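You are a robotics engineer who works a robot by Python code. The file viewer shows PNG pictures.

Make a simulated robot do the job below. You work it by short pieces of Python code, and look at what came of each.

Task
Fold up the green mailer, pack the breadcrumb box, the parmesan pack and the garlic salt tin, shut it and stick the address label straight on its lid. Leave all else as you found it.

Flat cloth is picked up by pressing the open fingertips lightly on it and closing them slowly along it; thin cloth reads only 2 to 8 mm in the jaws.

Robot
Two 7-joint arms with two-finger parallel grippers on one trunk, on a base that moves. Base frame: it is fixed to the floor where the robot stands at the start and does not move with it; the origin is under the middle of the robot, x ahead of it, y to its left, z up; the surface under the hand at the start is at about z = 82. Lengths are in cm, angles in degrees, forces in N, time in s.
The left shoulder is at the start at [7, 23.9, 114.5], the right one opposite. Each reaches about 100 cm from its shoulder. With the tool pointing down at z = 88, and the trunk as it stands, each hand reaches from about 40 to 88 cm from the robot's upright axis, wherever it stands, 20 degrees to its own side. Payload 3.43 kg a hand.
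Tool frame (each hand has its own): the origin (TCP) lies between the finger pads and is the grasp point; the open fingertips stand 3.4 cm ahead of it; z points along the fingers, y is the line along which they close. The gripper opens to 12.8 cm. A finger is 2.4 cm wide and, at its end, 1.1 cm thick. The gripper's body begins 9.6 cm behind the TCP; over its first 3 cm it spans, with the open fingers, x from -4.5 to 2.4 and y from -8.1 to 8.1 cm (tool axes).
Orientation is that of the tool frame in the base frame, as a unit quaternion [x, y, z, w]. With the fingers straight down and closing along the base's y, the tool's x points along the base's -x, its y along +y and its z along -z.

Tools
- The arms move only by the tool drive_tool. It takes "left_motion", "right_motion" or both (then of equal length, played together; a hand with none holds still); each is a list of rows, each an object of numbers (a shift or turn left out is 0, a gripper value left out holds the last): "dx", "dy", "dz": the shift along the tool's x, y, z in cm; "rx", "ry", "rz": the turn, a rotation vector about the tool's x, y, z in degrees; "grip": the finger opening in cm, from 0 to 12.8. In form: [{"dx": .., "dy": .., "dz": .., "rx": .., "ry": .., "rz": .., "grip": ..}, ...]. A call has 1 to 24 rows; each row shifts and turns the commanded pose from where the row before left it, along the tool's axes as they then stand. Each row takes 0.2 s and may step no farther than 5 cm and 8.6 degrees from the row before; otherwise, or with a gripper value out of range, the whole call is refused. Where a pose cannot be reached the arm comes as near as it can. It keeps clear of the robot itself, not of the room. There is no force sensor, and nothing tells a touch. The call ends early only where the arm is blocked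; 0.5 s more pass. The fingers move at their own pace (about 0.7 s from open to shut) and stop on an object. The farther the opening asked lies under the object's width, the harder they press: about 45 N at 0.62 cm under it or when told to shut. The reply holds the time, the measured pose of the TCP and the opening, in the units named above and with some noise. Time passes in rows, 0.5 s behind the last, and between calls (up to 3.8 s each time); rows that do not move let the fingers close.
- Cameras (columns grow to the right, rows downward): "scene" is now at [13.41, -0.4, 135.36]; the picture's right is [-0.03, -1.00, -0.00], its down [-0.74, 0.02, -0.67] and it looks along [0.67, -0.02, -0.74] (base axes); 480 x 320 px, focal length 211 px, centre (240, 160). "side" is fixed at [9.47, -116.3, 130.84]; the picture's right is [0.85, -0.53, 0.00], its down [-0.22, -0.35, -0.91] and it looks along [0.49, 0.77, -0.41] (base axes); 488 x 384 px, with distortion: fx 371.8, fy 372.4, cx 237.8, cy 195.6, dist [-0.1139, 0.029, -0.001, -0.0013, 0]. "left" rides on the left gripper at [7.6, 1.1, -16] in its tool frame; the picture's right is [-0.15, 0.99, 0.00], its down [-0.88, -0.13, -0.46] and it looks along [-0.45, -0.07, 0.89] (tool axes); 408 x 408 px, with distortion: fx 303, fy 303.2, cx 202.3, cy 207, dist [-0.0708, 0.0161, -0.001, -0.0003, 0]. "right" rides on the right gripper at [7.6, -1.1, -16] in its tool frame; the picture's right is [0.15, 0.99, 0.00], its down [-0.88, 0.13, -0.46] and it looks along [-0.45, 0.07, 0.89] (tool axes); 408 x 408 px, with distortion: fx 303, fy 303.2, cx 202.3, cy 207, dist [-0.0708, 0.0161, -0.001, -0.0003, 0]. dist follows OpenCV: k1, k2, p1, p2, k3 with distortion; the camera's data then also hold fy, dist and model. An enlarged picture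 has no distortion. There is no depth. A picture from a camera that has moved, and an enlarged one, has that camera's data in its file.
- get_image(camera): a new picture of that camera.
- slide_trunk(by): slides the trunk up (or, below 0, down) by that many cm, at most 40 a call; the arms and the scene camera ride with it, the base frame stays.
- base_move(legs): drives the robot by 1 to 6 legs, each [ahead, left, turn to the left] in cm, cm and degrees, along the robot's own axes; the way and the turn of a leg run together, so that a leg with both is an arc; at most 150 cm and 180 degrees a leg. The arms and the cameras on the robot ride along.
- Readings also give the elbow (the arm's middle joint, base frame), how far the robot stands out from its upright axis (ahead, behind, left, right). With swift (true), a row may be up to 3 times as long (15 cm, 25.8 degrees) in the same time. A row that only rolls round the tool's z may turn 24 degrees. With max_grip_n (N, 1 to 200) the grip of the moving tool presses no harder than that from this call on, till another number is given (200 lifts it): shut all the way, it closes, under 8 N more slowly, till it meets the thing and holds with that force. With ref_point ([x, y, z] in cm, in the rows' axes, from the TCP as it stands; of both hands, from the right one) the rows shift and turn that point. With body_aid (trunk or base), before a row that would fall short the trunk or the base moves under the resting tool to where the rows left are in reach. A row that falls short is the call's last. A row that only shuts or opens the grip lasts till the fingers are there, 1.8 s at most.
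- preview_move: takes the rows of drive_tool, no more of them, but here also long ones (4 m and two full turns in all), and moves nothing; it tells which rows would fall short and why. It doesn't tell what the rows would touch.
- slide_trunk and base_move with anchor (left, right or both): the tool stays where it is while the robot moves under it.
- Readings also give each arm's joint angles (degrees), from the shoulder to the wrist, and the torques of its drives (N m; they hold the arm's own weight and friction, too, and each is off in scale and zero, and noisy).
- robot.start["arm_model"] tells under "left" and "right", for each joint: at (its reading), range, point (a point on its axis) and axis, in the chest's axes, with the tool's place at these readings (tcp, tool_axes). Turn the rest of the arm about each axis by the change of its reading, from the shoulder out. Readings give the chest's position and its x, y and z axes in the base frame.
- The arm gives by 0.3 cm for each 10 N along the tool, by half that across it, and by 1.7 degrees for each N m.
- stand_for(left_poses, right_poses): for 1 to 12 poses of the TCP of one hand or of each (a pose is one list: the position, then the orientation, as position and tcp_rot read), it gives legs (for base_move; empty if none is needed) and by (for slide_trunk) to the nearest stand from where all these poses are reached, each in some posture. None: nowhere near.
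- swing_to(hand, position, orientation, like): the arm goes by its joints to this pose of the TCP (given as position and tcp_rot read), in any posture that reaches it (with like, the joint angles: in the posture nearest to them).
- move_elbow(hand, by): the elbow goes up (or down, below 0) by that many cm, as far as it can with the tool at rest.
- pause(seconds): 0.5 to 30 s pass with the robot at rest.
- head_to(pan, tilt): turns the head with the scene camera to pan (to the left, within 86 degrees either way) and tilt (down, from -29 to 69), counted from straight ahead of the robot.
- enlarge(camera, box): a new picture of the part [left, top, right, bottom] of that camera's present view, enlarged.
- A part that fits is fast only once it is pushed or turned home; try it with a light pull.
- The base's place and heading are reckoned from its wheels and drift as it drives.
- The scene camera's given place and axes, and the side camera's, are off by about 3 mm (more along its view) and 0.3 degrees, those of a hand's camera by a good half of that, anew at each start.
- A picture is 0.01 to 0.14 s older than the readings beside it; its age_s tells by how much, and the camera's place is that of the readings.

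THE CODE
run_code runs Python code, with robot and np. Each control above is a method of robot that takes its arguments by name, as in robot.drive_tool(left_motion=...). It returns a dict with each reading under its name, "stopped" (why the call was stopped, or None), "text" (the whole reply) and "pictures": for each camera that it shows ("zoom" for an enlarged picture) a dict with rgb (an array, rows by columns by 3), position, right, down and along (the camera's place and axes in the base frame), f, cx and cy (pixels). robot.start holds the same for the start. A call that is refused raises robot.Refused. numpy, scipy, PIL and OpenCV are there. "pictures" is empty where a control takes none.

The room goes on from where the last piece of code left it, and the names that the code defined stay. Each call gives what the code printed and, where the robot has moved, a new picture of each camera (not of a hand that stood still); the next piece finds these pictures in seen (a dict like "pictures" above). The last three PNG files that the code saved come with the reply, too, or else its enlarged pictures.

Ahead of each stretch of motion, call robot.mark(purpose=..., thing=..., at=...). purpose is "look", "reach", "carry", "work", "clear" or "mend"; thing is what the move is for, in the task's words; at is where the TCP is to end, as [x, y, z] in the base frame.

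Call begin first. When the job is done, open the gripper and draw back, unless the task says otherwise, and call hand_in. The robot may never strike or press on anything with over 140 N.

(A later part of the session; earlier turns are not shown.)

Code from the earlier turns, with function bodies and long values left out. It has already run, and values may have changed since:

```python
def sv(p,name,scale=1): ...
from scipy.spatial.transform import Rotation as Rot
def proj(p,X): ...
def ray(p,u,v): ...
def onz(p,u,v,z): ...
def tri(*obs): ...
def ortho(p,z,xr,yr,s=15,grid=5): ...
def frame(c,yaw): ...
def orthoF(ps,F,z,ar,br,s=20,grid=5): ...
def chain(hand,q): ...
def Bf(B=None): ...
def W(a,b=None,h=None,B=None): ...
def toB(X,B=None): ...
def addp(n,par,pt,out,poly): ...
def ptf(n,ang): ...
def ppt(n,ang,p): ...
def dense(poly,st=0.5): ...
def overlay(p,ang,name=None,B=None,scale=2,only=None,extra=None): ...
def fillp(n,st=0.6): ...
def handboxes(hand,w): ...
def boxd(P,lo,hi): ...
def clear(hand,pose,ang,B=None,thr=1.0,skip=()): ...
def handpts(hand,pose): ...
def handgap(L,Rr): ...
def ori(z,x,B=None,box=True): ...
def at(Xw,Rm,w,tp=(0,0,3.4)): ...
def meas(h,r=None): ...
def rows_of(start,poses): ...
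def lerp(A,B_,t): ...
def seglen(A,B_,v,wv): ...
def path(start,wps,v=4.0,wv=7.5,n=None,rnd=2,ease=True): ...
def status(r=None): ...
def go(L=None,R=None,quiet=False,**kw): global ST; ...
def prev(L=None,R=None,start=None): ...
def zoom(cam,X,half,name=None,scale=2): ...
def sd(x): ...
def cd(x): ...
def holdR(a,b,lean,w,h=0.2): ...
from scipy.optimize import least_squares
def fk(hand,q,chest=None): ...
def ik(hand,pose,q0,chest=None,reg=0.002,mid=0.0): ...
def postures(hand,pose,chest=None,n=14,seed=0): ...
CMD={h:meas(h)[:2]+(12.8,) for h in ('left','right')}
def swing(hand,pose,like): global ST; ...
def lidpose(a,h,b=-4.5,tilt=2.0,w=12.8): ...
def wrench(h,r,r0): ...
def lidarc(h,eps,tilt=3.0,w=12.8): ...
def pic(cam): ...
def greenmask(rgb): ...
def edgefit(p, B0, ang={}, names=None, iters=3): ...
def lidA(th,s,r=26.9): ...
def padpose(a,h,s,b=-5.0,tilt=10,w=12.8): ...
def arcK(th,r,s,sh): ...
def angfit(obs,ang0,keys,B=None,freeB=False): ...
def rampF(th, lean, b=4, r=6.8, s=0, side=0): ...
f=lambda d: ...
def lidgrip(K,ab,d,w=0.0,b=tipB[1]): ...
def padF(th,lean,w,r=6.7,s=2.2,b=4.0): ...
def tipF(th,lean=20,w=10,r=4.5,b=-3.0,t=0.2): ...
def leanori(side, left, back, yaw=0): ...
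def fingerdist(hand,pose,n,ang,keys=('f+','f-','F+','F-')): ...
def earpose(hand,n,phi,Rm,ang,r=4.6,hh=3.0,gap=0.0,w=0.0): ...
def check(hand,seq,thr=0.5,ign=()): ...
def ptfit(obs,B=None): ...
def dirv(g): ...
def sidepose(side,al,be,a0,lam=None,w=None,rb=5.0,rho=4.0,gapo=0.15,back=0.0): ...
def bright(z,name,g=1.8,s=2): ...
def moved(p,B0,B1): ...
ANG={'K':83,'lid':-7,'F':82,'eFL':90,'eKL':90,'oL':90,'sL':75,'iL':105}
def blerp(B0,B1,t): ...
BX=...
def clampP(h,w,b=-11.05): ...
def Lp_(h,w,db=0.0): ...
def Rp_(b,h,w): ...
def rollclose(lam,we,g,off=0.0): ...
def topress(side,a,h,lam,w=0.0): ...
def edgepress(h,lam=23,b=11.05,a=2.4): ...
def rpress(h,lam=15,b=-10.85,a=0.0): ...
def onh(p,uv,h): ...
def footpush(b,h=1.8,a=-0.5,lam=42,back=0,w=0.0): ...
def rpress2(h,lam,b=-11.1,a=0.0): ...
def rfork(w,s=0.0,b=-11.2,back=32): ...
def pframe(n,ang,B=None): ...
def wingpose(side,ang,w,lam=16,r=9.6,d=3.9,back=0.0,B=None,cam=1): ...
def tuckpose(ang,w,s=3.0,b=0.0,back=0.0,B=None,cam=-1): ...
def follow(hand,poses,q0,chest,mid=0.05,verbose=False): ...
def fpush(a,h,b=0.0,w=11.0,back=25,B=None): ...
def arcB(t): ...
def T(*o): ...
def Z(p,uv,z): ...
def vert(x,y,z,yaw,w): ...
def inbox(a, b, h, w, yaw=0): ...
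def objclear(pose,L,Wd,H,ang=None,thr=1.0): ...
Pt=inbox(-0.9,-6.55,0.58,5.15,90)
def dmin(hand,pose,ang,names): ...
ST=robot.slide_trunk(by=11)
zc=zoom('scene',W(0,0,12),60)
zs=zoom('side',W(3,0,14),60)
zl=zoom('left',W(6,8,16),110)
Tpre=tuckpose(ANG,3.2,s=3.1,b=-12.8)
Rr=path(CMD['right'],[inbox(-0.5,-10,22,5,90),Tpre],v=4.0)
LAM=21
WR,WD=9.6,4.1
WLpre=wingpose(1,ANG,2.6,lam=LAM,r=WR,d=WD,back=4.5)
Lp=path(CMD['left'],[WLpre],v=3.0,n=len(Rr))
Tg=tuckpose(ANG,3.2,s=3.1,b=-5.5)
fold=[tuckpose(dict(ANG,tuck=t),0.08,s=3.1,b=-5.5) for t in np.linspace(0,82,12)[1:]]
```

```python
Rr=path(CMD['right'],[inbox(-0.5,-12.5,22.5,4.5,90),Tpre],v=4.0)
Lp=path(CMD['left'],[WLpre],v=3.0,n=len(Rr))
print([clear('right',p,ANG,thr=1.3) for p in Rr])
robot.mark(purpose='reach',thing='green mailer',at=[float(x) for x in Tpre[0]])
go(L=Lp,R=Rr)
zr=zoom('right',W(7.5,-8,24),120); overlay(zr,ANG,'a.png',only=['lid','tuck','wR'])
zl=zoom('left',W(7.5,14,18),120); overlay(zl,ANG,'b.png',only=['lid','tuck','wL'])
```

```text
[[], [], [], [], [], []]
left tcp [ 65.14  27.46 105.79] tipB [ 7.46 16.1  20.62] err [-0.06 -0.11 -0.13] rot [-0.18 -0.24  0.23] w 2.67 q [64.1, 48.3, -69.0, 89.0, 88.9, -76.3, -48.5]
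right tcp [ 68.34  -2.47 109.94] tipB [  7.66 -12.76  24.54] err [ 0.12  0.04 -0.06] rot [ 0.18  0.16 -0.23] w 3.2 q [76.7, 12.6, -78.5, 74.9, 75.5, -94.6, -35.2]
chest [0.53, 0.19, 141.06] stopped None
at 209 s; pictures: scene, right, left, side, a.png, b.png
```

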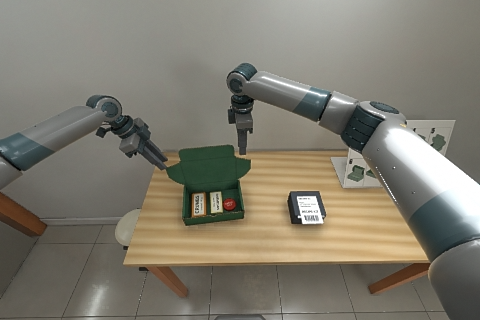

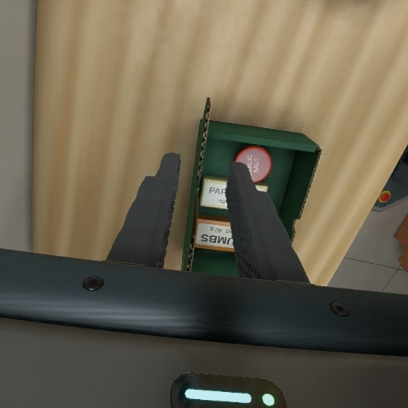

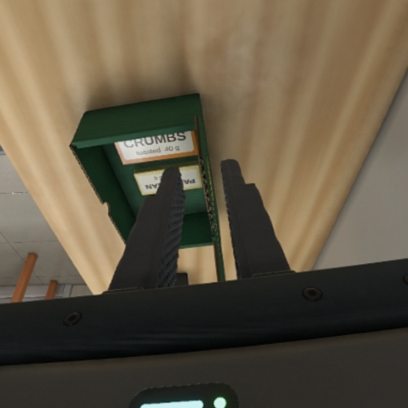

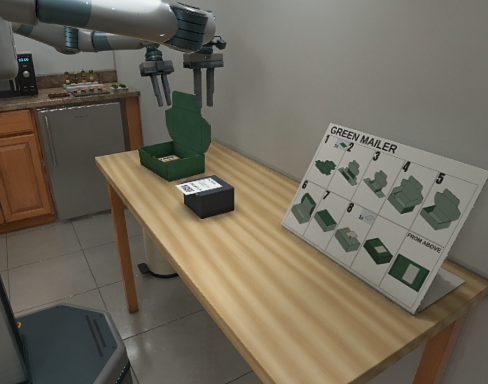

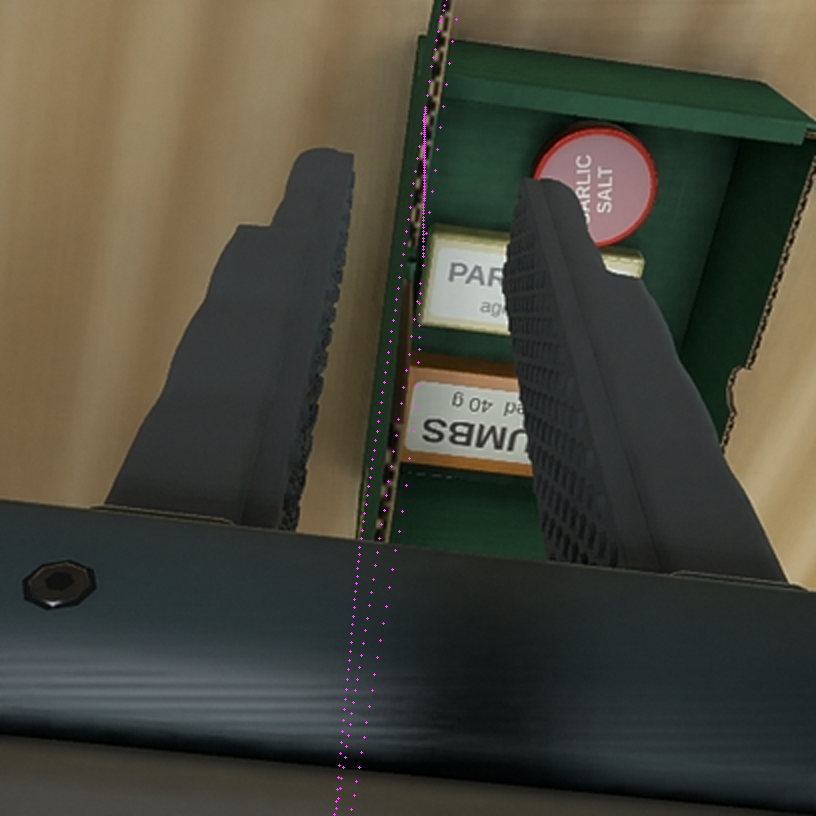

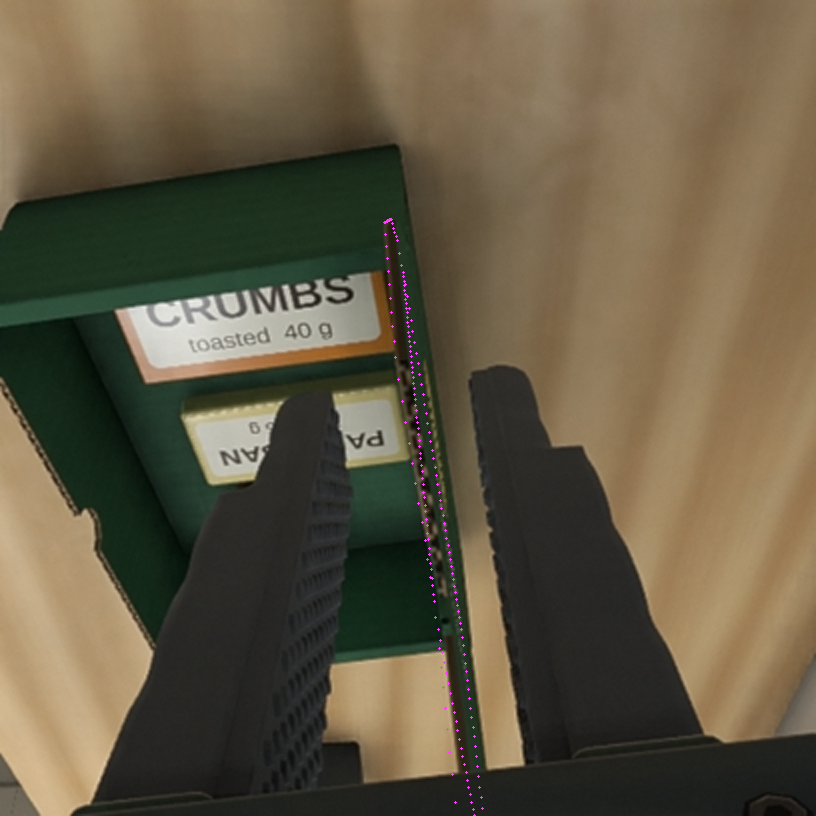

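```python
robot.mark(purpose='reach',thing='green mailer',at=[float(x) for x in Tg[0]])
ok=go(R=path(CMD['right'],[tuckpose(ANG,2.0,s=3.1,b=-5.5)],v=3.0)+[tuckpose(ANG,0.08,s=3.1,b=-5.5)],quiet=True)
status()
if ok:
    ths=np.cumsum([0.5]+[1]*10+[0.5]); ths=ths/ths[-1]*82
    fold=[tuckpose(dict(ANG,tuck=t),0.08,s=3.1,b=-5.5) for t in ths]
    robot.mark(purpose='work',thing='green mailer',at=[float(x) for x in fold[-1][0]])
    go(R=fold)
zs=zoom('side',W(3,0,14),60); overlay(zs,dict(ANG,tuck=82),'a.png',only=['lid','tuck','wL','wR','F'])
```

```text
left tcp [ 65.18  27.48 105.79] tipB [ 7.5  16.12 20.62] err [-0.02 -0.09 -0.13] rot [-0.18 -0.24  0.23] w 2.67 q [64.2, 48.3, -69.0, 89.0, 88.9, -76.3, -48.5]
right tcp [ 67.51   4.71 109.99] tipB [ 7.54 -5.55 24.59] err [ 0.01 -0.04 -0.01] rot [-0.14  0.14 -0.07] w 0.14 q [77.0, 4.2, -78.6, 69.1, 74.4, -95.1, -32.7]
chest [0.57, 0.24, 141.06] stopped None
left tcp [ 65.17  27.5  105.78] tipB [ 7.49 16.14 20.61] err [-0.03 -0.07 -0.14] rot [-0.18 -0.24  0.23] w 2.67 q [64.2, 48.2, -69.0, 88.9, 88.9, -76.4, -48.6]
right tcp [ 61.22   4.01 104.39] tipB [ 4.61 -5.61 21.86] err [ 0.18 -0.1  -0.07] rot [-0.05  0.45  0.09] w 0.14 q [61.6, 11.6, -113.0, 106.6, -25.0, -97.5, 17.9]
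chest [0.5, 0.21, 141.02] stopped None
at 214 s; pictures: scene, right, side, a.png
```

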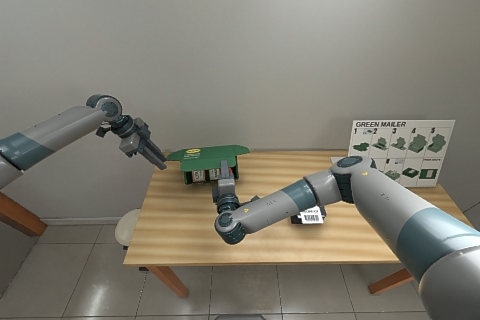

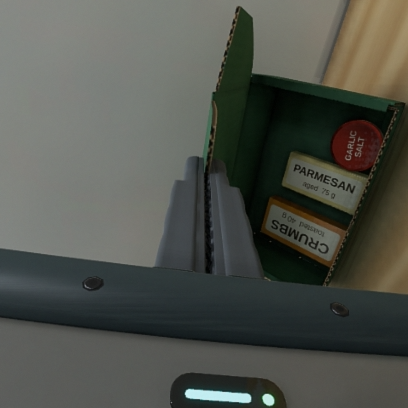

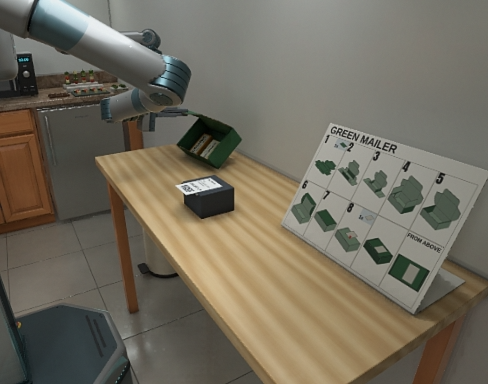

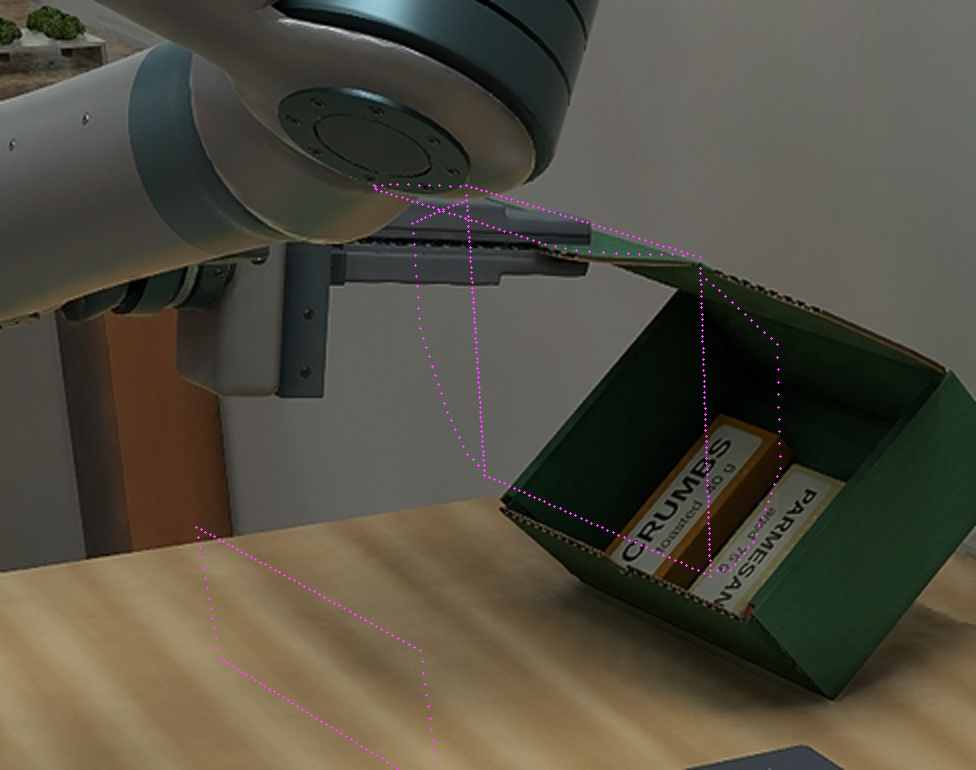

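```python
zs=zoom('side',W(14,0,12),55,'a.png')
zl=zoom('left',W(14,8,12),190,'b.png')
zr=zoom('right',W(14,0,12),190); bright(zr,'c.png',1.6)
print(ST['right_joint torques'])
```

```text
[21.5, -0.9, 7.39, 3.47, -1.66, -0.43, -0.14]
at 214 s; pictures: a.png, b.png, c.png
```

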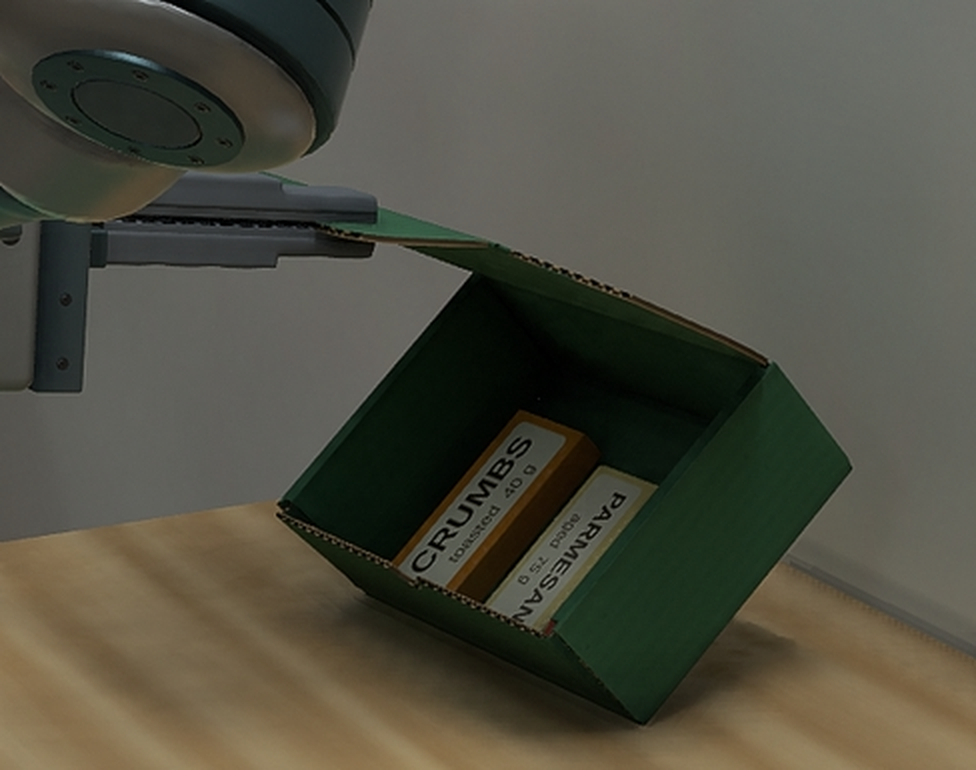

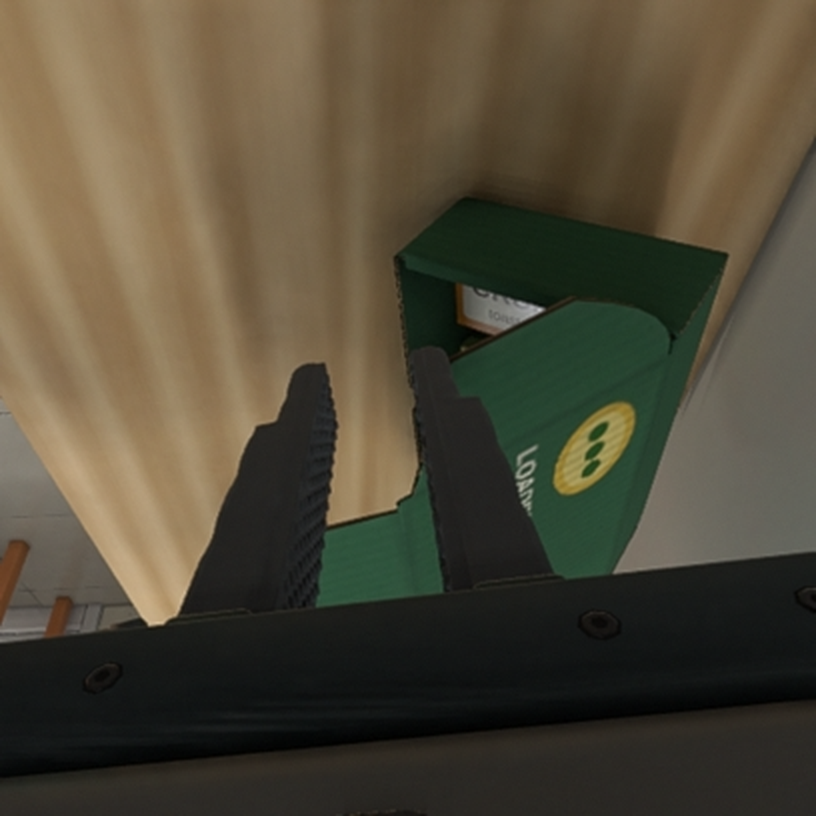

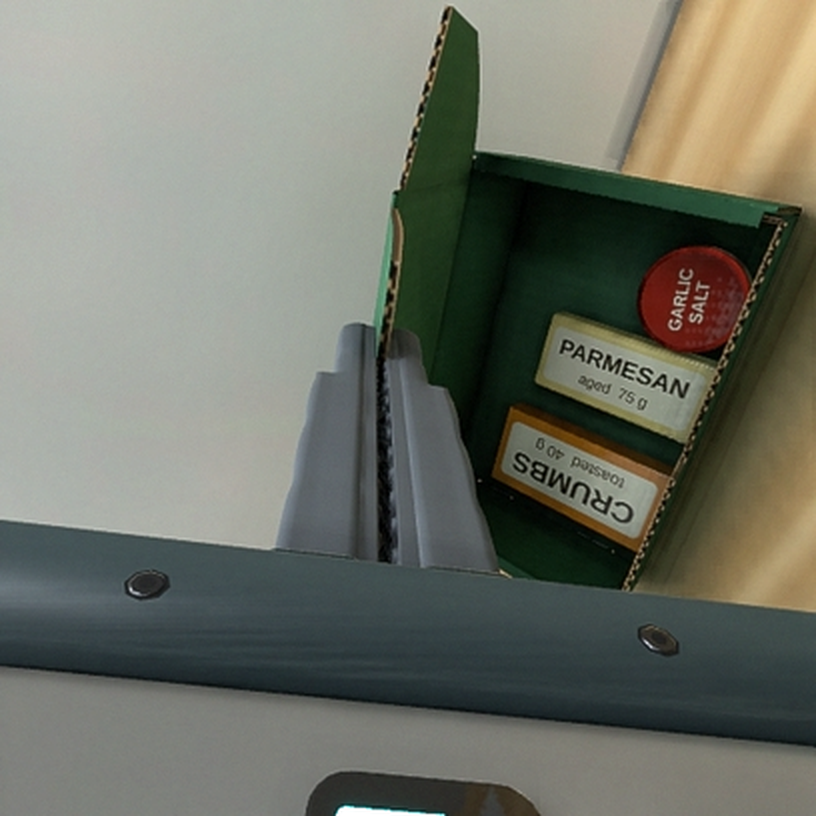

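```python
def fwall(side,h,w,b,ang=None,B=None,lean=10):
    ang=ang or ANG; Rp=pframe('F',ang,B); dn=Rp[:,0]      # down the wall
    eb=Rp[:,1]; z=dn*cd(lean)-side*eb*sd(lean); Rm=ori(z,side*eb,box=False)
    return at(W(ppt('F',ang,[-7.45-h,b,0.1]),B=B),Rm,w)
Fup=fwall(1,14,3.0,7.0)
Lp=path(CMD['left'],[(CMD['left'][0]+Bf()[1]@np.array([-1.5,1.5,3.5]),CMD['left'][1],2.6),(Fup[0]+Bf()[1]@np.array([0,7,6]),Fup[1],3.0)],v=3.0)
ths=[82,82,80,76,71,66,61,56,51,46,42,40]
back=[tuckpose(dict(ANG,tuck=t),0.08,s=3.1,b=-5.5) for t in ths]
print(len(Lp),[round(handgap(Lp[min(i,len(Lp)-1)],p)[0],1) for i,p in enumerate(back)])
r=prev(L=Lp,R=back)
if 'every row' in r['text']:
    robot.mark(purpose='mend',thing='green mailer',at=[float(x) for x in back[-1][0]])
    go(L=Lp,R=back)
zs=zoom('side',W(10,0,12),60,'a.png')
```

```text
8 [19.9, 20.3, 18.6, 17.0, 15.5, 14.3, 12.9, 12.3, 12.4, 12.7, 12.8, 12.8]
every row is in reach
left tcp [ 49.6   23.05 105.38] tipB [-8.23 13.88 20.04] err [ 0.09 -0.11 -0.04] rot [-0.1   0.09  0.17] w 3.04 q [61.6, 54.4, -75.2, 124.6, 71.1, -81.3, -16.7]
right tcp [ 63.36   4.32 108.49] tipB [ 5.62 -5.53 23.9 ] err [ 0.03 -0.02 -0.02] rot [ 0.18 -0.9  -0.27] w 0.14 q [72.1, 13.8, -91.8, 108.2, 31.0, -89.2, -0.4]
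chest [0.48, 0.32, 141.03] stopped None
at 217 s; pictures: scene, right, left, side, a.png
```

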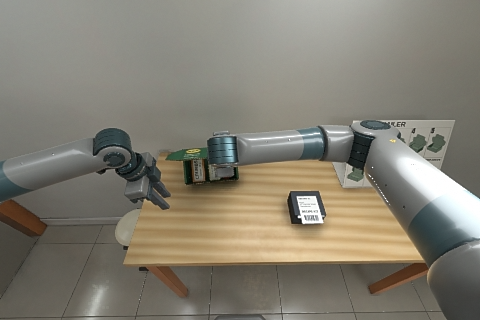

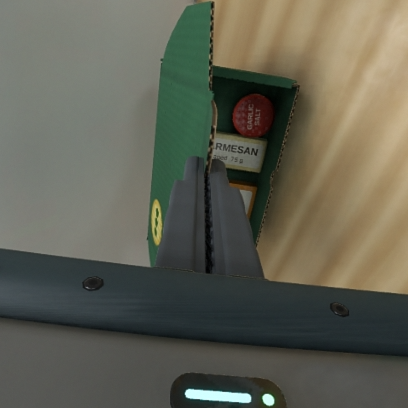

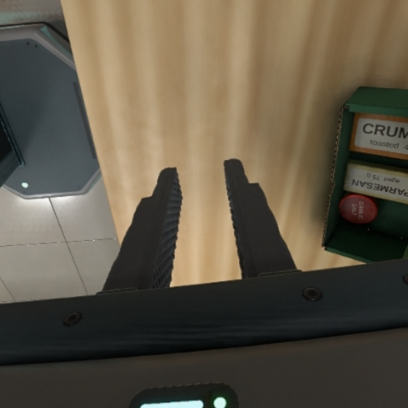

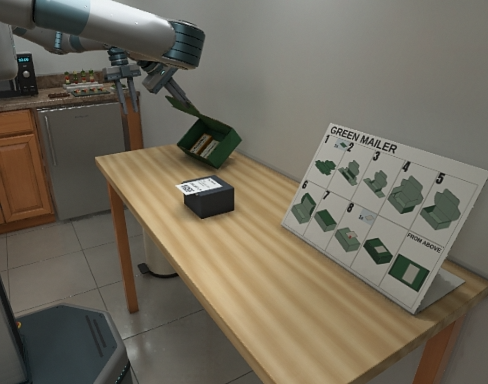

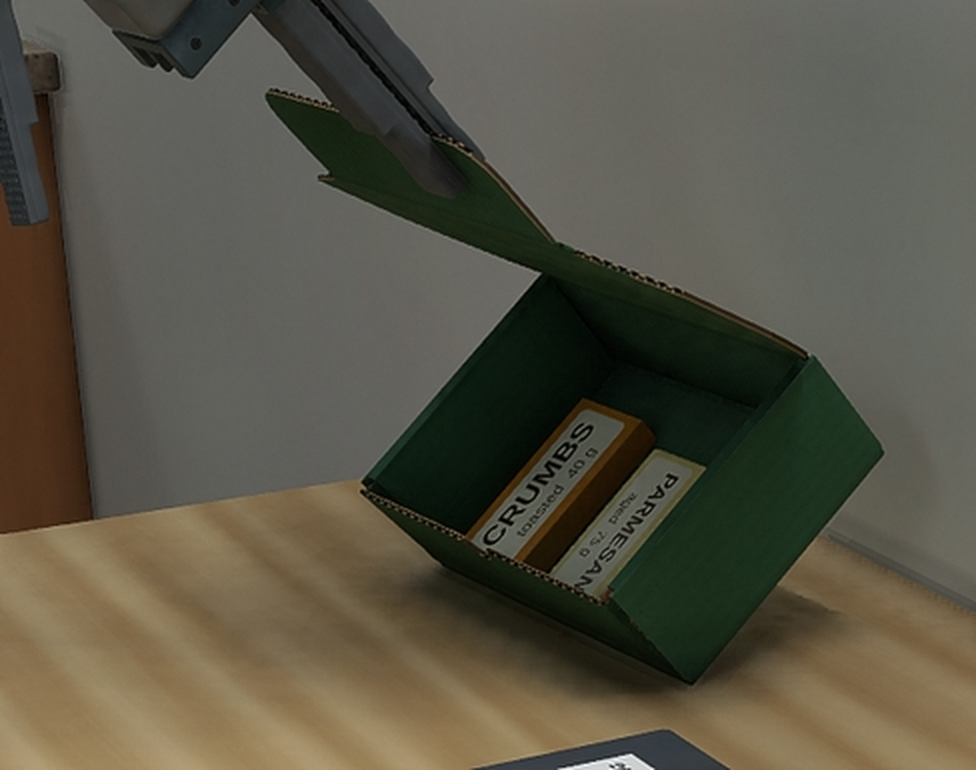

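```python
zl=zoom('left',W(16,0,6),110,'b.png')
zr=zoom('right',W(16,0,10),130); bright(zr,'c.png',1.6)
def tiltpt(q,x):  # x: edge a, b shift, edge h, yaw, tilt
    q=np.array(q,float)-[-7.55,0,0]; M=Rot.from_euler('z',x[3],degrees=True).as_matrix()@Rot.from_euler('y',-x[4],degrees=True).as_matrix()
    v=M@q+[x[0],x[1],x[2]]; return W(*v)
obs=[((-7.6,-11.7,0),(693,684)),((7.6,-11.7,0),(884,453)),((7.6,-11.7,7.0),(815,357)),((-7.6,-11.7,7.0),(610,603)),((-7.9,11.4,6.9),(362,492)),((-7.6,11.7,0),(441,565))]
def f(x): 
    r_=[(proj(zs,tiltpt(q,x))*2-np.array(uv))/22 for q,uv in obs]
    return np.r_[np.concatenate(r_),x[1]*0.5]
s=least_squares(f,[15,0,0,0,42]); print(s.x.round(2),s.fun.round(2))
xs=s.x
hinge=toB(tiltpt((7.45,0,6.95),xs)); pm=meas('right'); crease=toB(pm[0]+pm[1][:,2]*6.5); print('hinge',hinge,'crease',crease,np.linalg.norm((hinge-crease)[[0,2]]),'lid from vertical',np.degrees(np.arctan2(hinge[0]-crease[0],crease[2]-hinge[2])))
print('rear corner',tiltpt((7.6,-11.7,0),xs).round(1))
```

```text
[13.26  0.18 -0.37 -0.48 39.33] [-0.05  0.28  0.18 -0.08 -0.05 -0.11 -0.01 -0.14 -0.05 -0.05  0.02  0.13
  0.09]
hinge [20.46  0.12 14.51] crease [ 7.63 -5.53 21.54] 14.625840328967225 lid from vertical 61.27684438576311
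rear corner [85.3  0.4 91.2]
at 217 s; pictures: b.png, c.png
```

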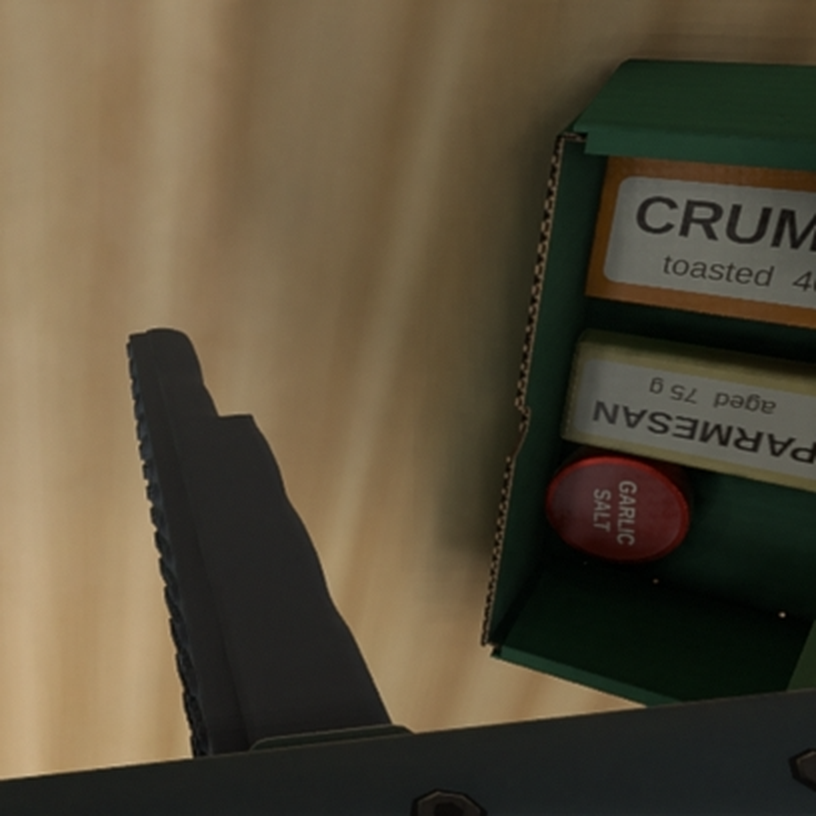

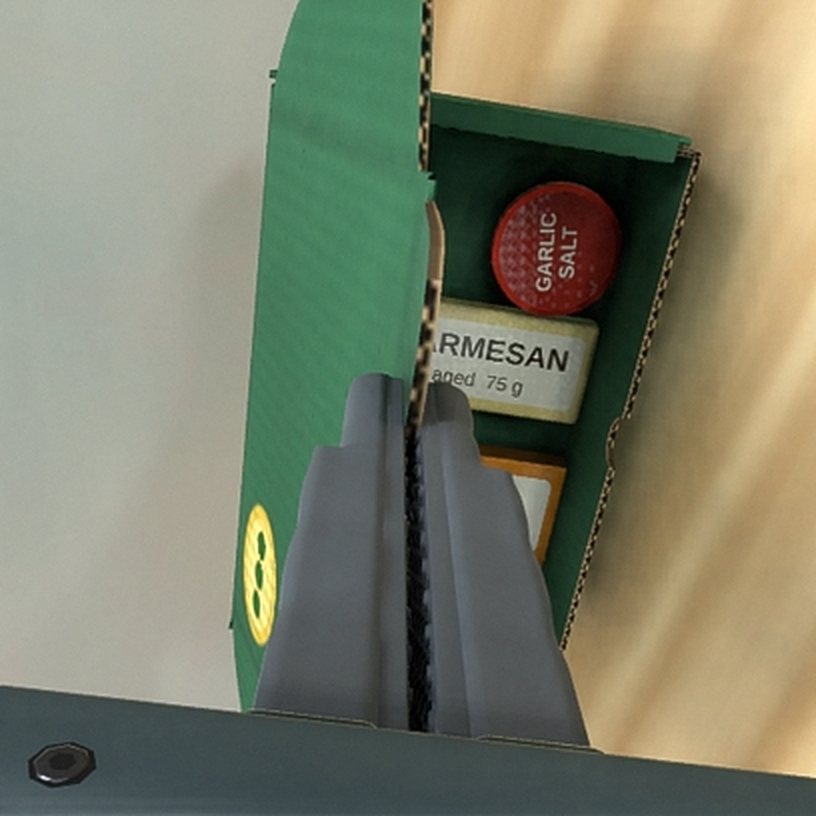

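```python
def creasepose(a,h,lean,w=0.0,b=-5.5,s=3.1,B=None):
    z=np.array([sd(lean),0,-cd(lean)]); Rm=ori(z,[0,-1,0],B=B); return at(W(a,b,h,B=B)-Rm[:,2]*s,Rm,w)
c0=toB(CMD['right'][0]+CMD['right'][1][:,2]*6.5); l0=np.degrees(np.arccos(-CMD['right'][1][2,2])); print(c0,l0)
p0=creasepose(c0[0],c0[2],l0)
Rr=[p0,p0]+path(p0,[creasepose(10,24.3,38),creasepose(12.3,26.3,35),creasepose(12.0,28.3,32),creasepose(4,28.5,30),creasepose(-5,28.3,28)],v=2.0)
Lp=path(CMD['left'],[(CMD['left'][0]+Bf()[1]@np.array([-1,8,-2]),CMD['left'][1],3.0)],v=2.5)
print(len(Rr))
r=prev(L=Lp,R=Rr)
if 'every row' in r['text']:
    robot.mark(purpose='mend',thing='green mailer',at=[float(x) for x in Rr[-1][0]])
    go(L=Lp,R=Rr)
zs=zoom('side',W(0,0,13),62,'a.png')
```

```text
[ 7.52 -5.5  21.5 ] 39.5
16
every row is in reach
left tcp [ 47.69  31.16 103.25] tipB [-9.33 22.14 17.91] err [-0.04  0.14 -0.17] rot [-0.1   0.09  0.17] w 3.04 q [59.1, 65.5, -76.5, 124.3, 72.5, -74.2, -26.5]
right tcp [ 52.02   3.19 116.04] tipB [-6.4  -5.54 31.03] err [ 0.07 -0.02  0.  ] rot [-0.25  0.31 -0.04] w 0.14 q [82.5, 13.5, -88.5, 123.9, 56.4, -100.1, 10.9]
chest [0.53, 0.26, 140.66] stopped None
at 220 s; pictures: scene, right, left, side, a.png
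```

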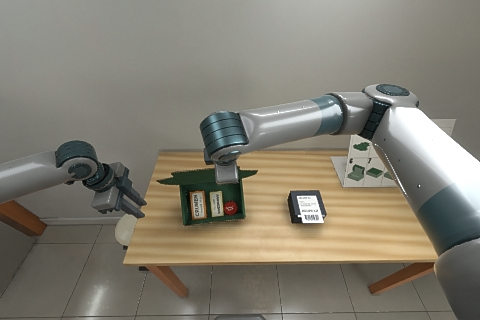

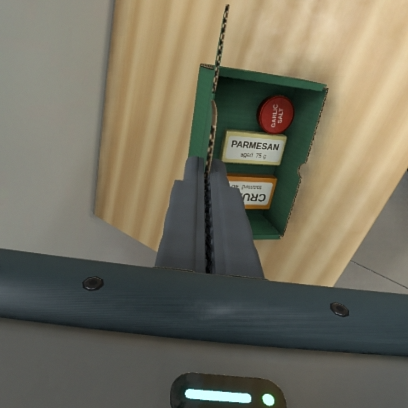

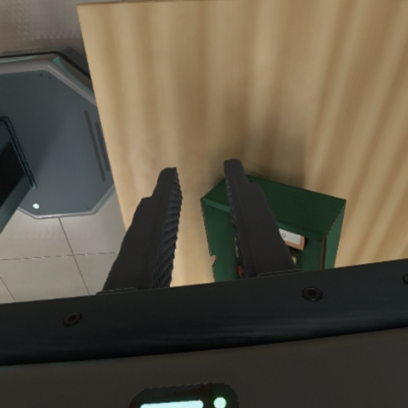

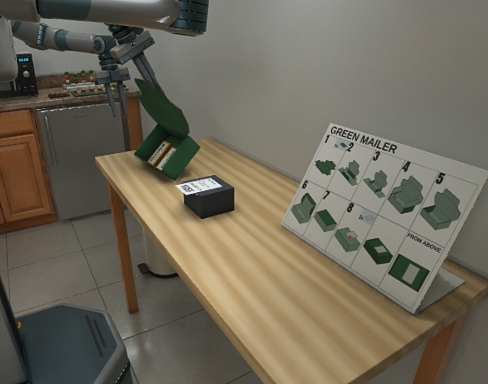

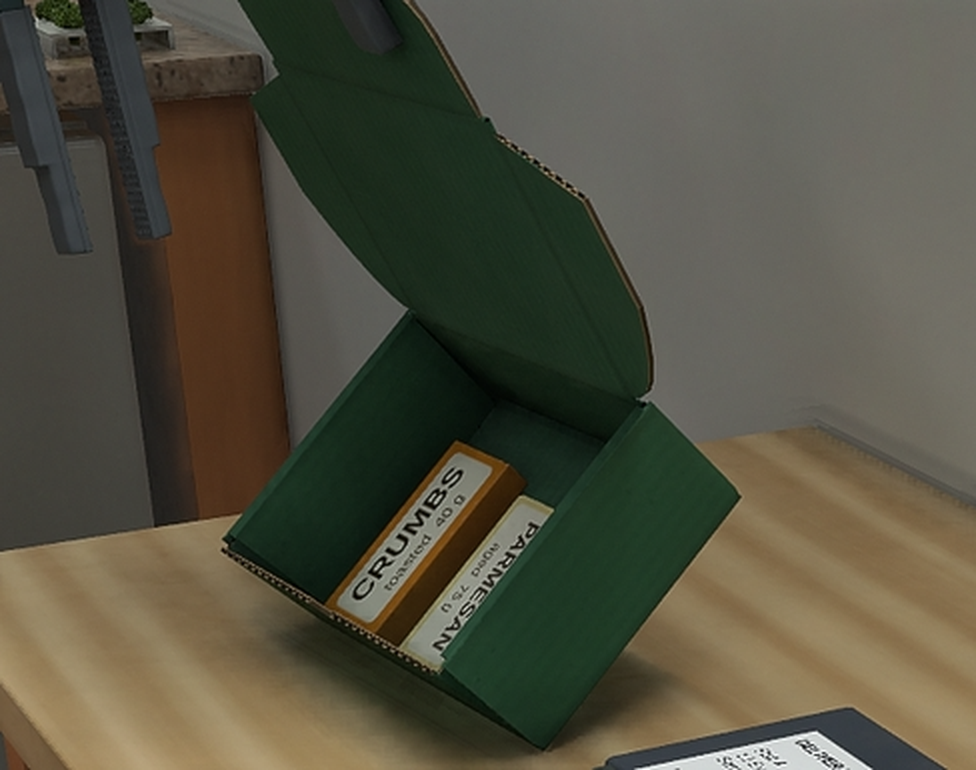

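```python
zl=zoom('left',W(-2,8,5),130,'b.png')
obs=[((-7.6,-11.7,0),(546,750)),((7.6,-11.7,0),(741,497)),((7.6,-11.7,7.0),(650,404)),((-7.6,-11.7,7.0),(444,673)),((-7.9,11.4,6.9),(222,551)),((7.45,11,7.0),(410,311))]
s=least_squares(f,[-4,0,0,0,45]); print(s.x.round(2),s.fun.round(2)); xs=s.x
hinge=toB(tiltpt((7.45,0,6.95),xs)); pm=meas('right'); crease=toB(pm[0]+pm[1][:,2]*6.5); print('hinge',hinge,'crease',crease,np.linalg.norm((hinge-crease)[[0,2]]),'lid from vertical',np.degrees(np.arctan2(hinge[0]-crease[0],crease[2]-hinge[2])))
```

```text
[-5.22  0.19 -0.38  0.41 42.39] [-0.01  0.28  0.11 -0.11 -0.   -0.08 -0.04 -0.03 -0.08 -0.03  0.04 -0.01
  0.1 ]
hinge [ 1.18  0.24 14.86] crease [-4.96 -5.55 28.28] 14.759694048809045 lid from vertical 24.580574586647707
at 220 s; pictures: b.png
```

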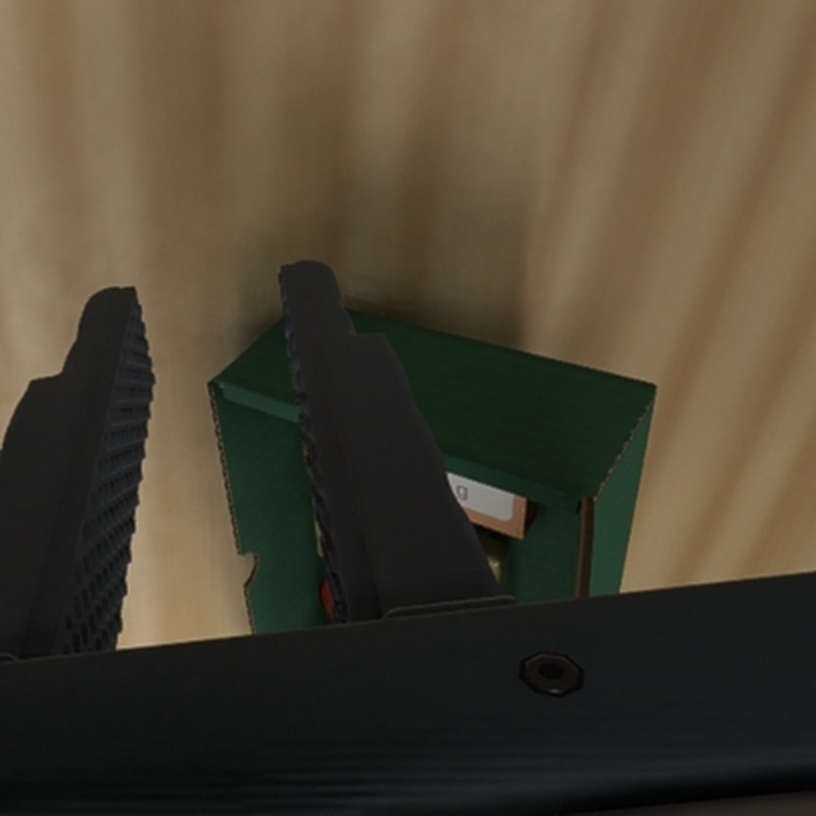

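```python
ea=-5.1
def piv(psi):
    dl=-18*psi/42.4; 
    hx=ea+15.0*cd(psi)-6.95*sd(psi); hh=15.0*sd(psi)+6.95*cd(psi)
    return creasepose(hx-14.55*sd(psi+dl),hh+14.55*cd(psi+dl),psi+dl+3.4*psi/42.4)
ps_=np.cumsum([0.5,1,1,1,1,1,1,0.8,0.6,0.3]); ps_=42.4*(1-ps_/ps_[-1])
Rr=[piv(p) for p in ps_]
print(toB(piv(42.4)[0]),toB(CMD['right'][0]))
r=prev(R=Rr)
if 'every row' in r['text']:
    robot.mark(purpose='mend',thing='green mailer',at=[float(x) for x in Rr[-1][0]])
    go(R=Rr)
bS=zoom('side',W(2,0,10),55,'a.png'); bC=zoom('scene',W(2,0,4),42,'b.png'); bL=zoom('left',W(2,4,4),130,'c.png')
```

```text
[-7.75 -5.5  34.25] [-8.05 -5.5  34.04]
every row is in reach
left tcp [ 47.66  31.16 103.26] tipB [-9.36 22.14 17.92] err [-0.07  0.14 -0.16] rot [-0.1   0.09  0.17] w 3.04 q [59.0, 65.5, -76.5, 124.4, 72.3, -74.1, -26.4]
right tcp [ 69.81   4.97 110.13] tipB [ 9.9  -5.5  24.73] err [-0.   -0.01  0.13] rot [ 0.08 -0.08  0.26] w 0.14 q [80.7, 2.8, -83.9, 62.9, 79.0, -90.4, -36.4]
chest [0.64, 0.19, 140.78] stopped None
at 223 s; pictures: scene, right, side, a.png, b.png, c.png
```

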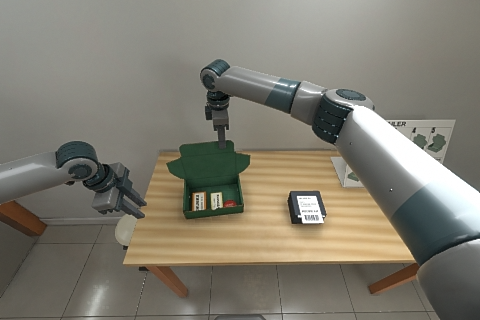

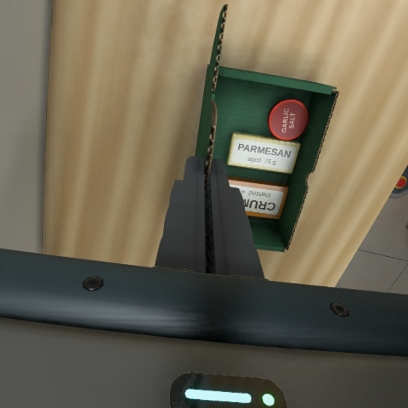

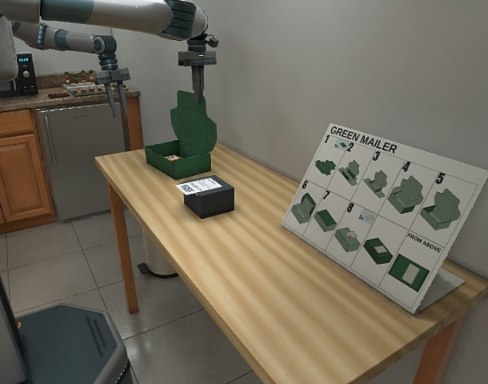

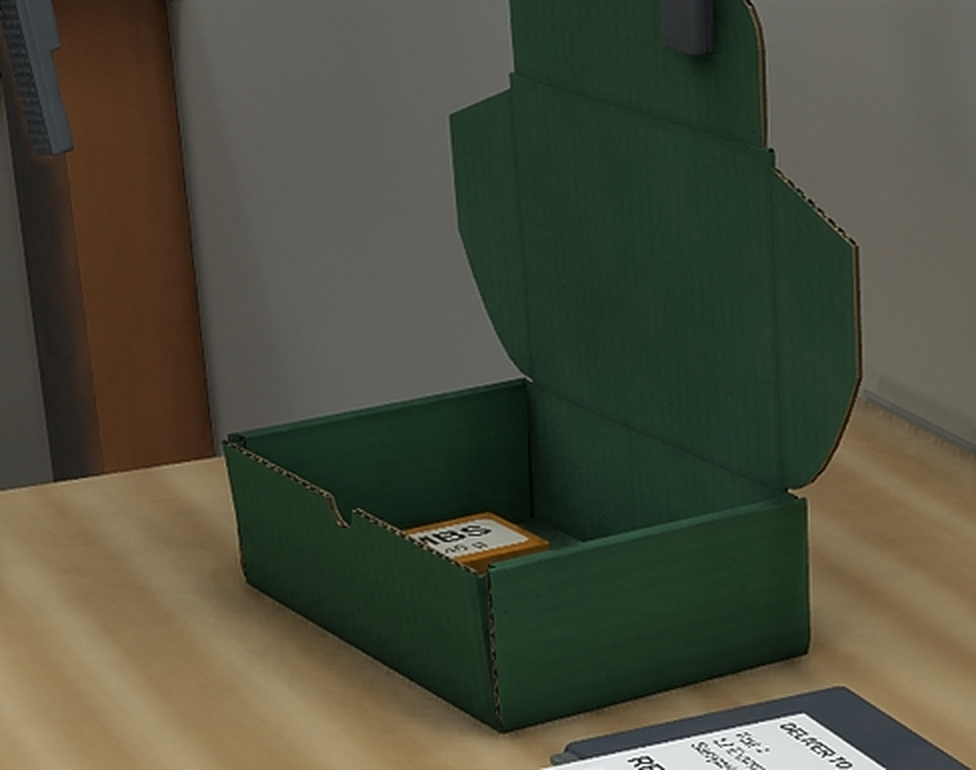

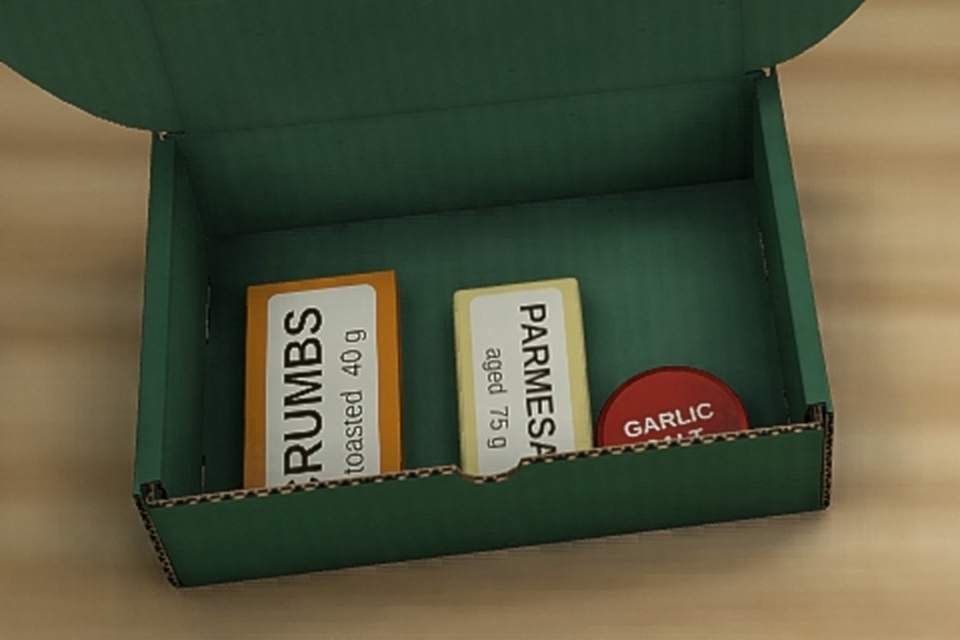

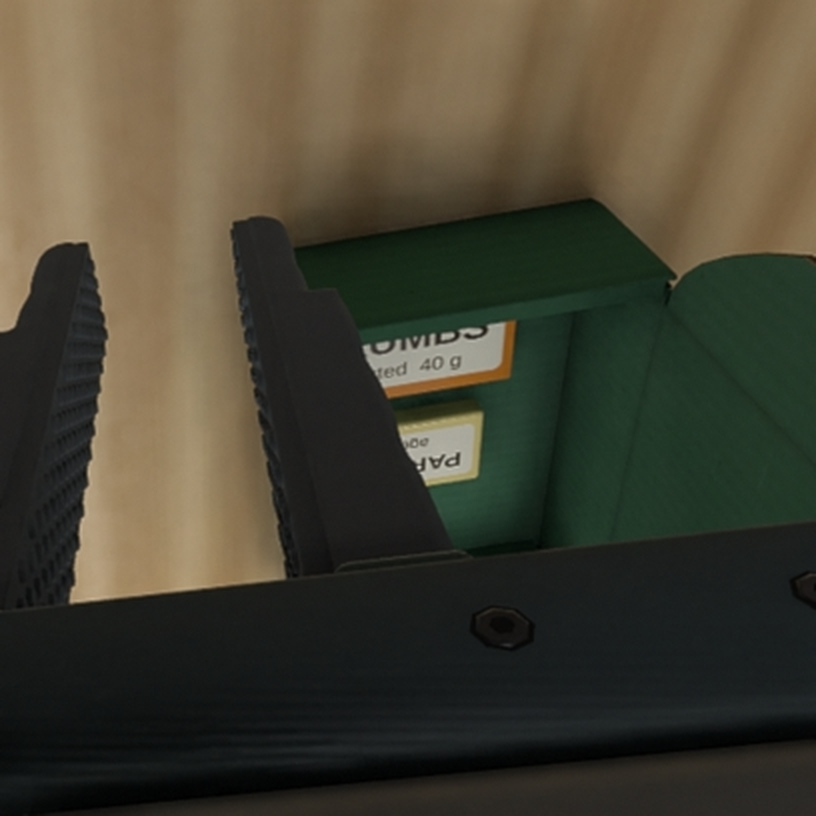

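```python
BX.update(ptfit([(bC,(-7.55,11.7,0.05),(177/2,294)),(bC,(-7.55,-11.7,0.05),(829/2,507/2)),(bS,(-7.55,11.7,0.05),(245/2,291)),(bS,(-7.55,-11.7,0.05),(251,733/2)),(bS,(7.55,-11.7,0.05),(404,651/2)),(bL,(7.55,11.7,0.05),(299,99))]))
print(toB(CMD['right'][0]+CMD['right'][1][:,2]*6.5))
ANG.update(F=86.5,K=89,lid=1,tuck=0)
Fg=fwall(1,3.0,2.2,6.3,lean=12); Fpre2=fwall(1,8.2,2.6,7.4,lean=12)
Lp=path(CMD['left'],[fwall(1,14,2.8,11,lean=12),Fpre2],v=3.5)
for l in Lp+[Fg]: print(toB(l[0]+l[1][:,2]*3.4).round(1),clear('left',l,ANG,thr=1.0))
fold=[tuckpose(dict(ANG,tuck=t),0.0,s=3.1,b=-5.5) for t in np.linspace(0,88,12)[1:]]
print([round(handgap(Fg,p)[0],1) for p in fold])
r=prev(L=Lp+[Fg])
overlay(bS,ANG,'a.png',only=['lid','tuck','wL','wR','F']); overlay(bC,ANG,'b.png',only=['lid','F','K'])
```

```text
[62.06  9.65  5.24] res [-0.07  0.02  0.06  0.43  0.28 -0.17  0.06 -0.06  0.37 -0.01 -0.25 -0.27]
[ 7.29 -5.36 21.5 ]
[-11.6  20.6  17.6] []
[-10.7  17.8  16.5] []
[-9.7 15.  15.5] []
[-8.8 12.3 14.1] []
[-8.3 10.  12.1] []
[-8.   8.2  9.6] []
[-8.   7.4  8.3] []
[-7.6  6.3  3.1] [('F', 'f+', 1.0), ('F', 'f-', 1.0), ('F', 'F+', 1.0)]
[9.6, 8.8, 8.4, 8.0, 7.6, 7.3, 7.3, 6.7, 6.2, 5.7, 5.6]
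every row is in reach
at 223 s; pictures: scene, side, a.png, b.png
```

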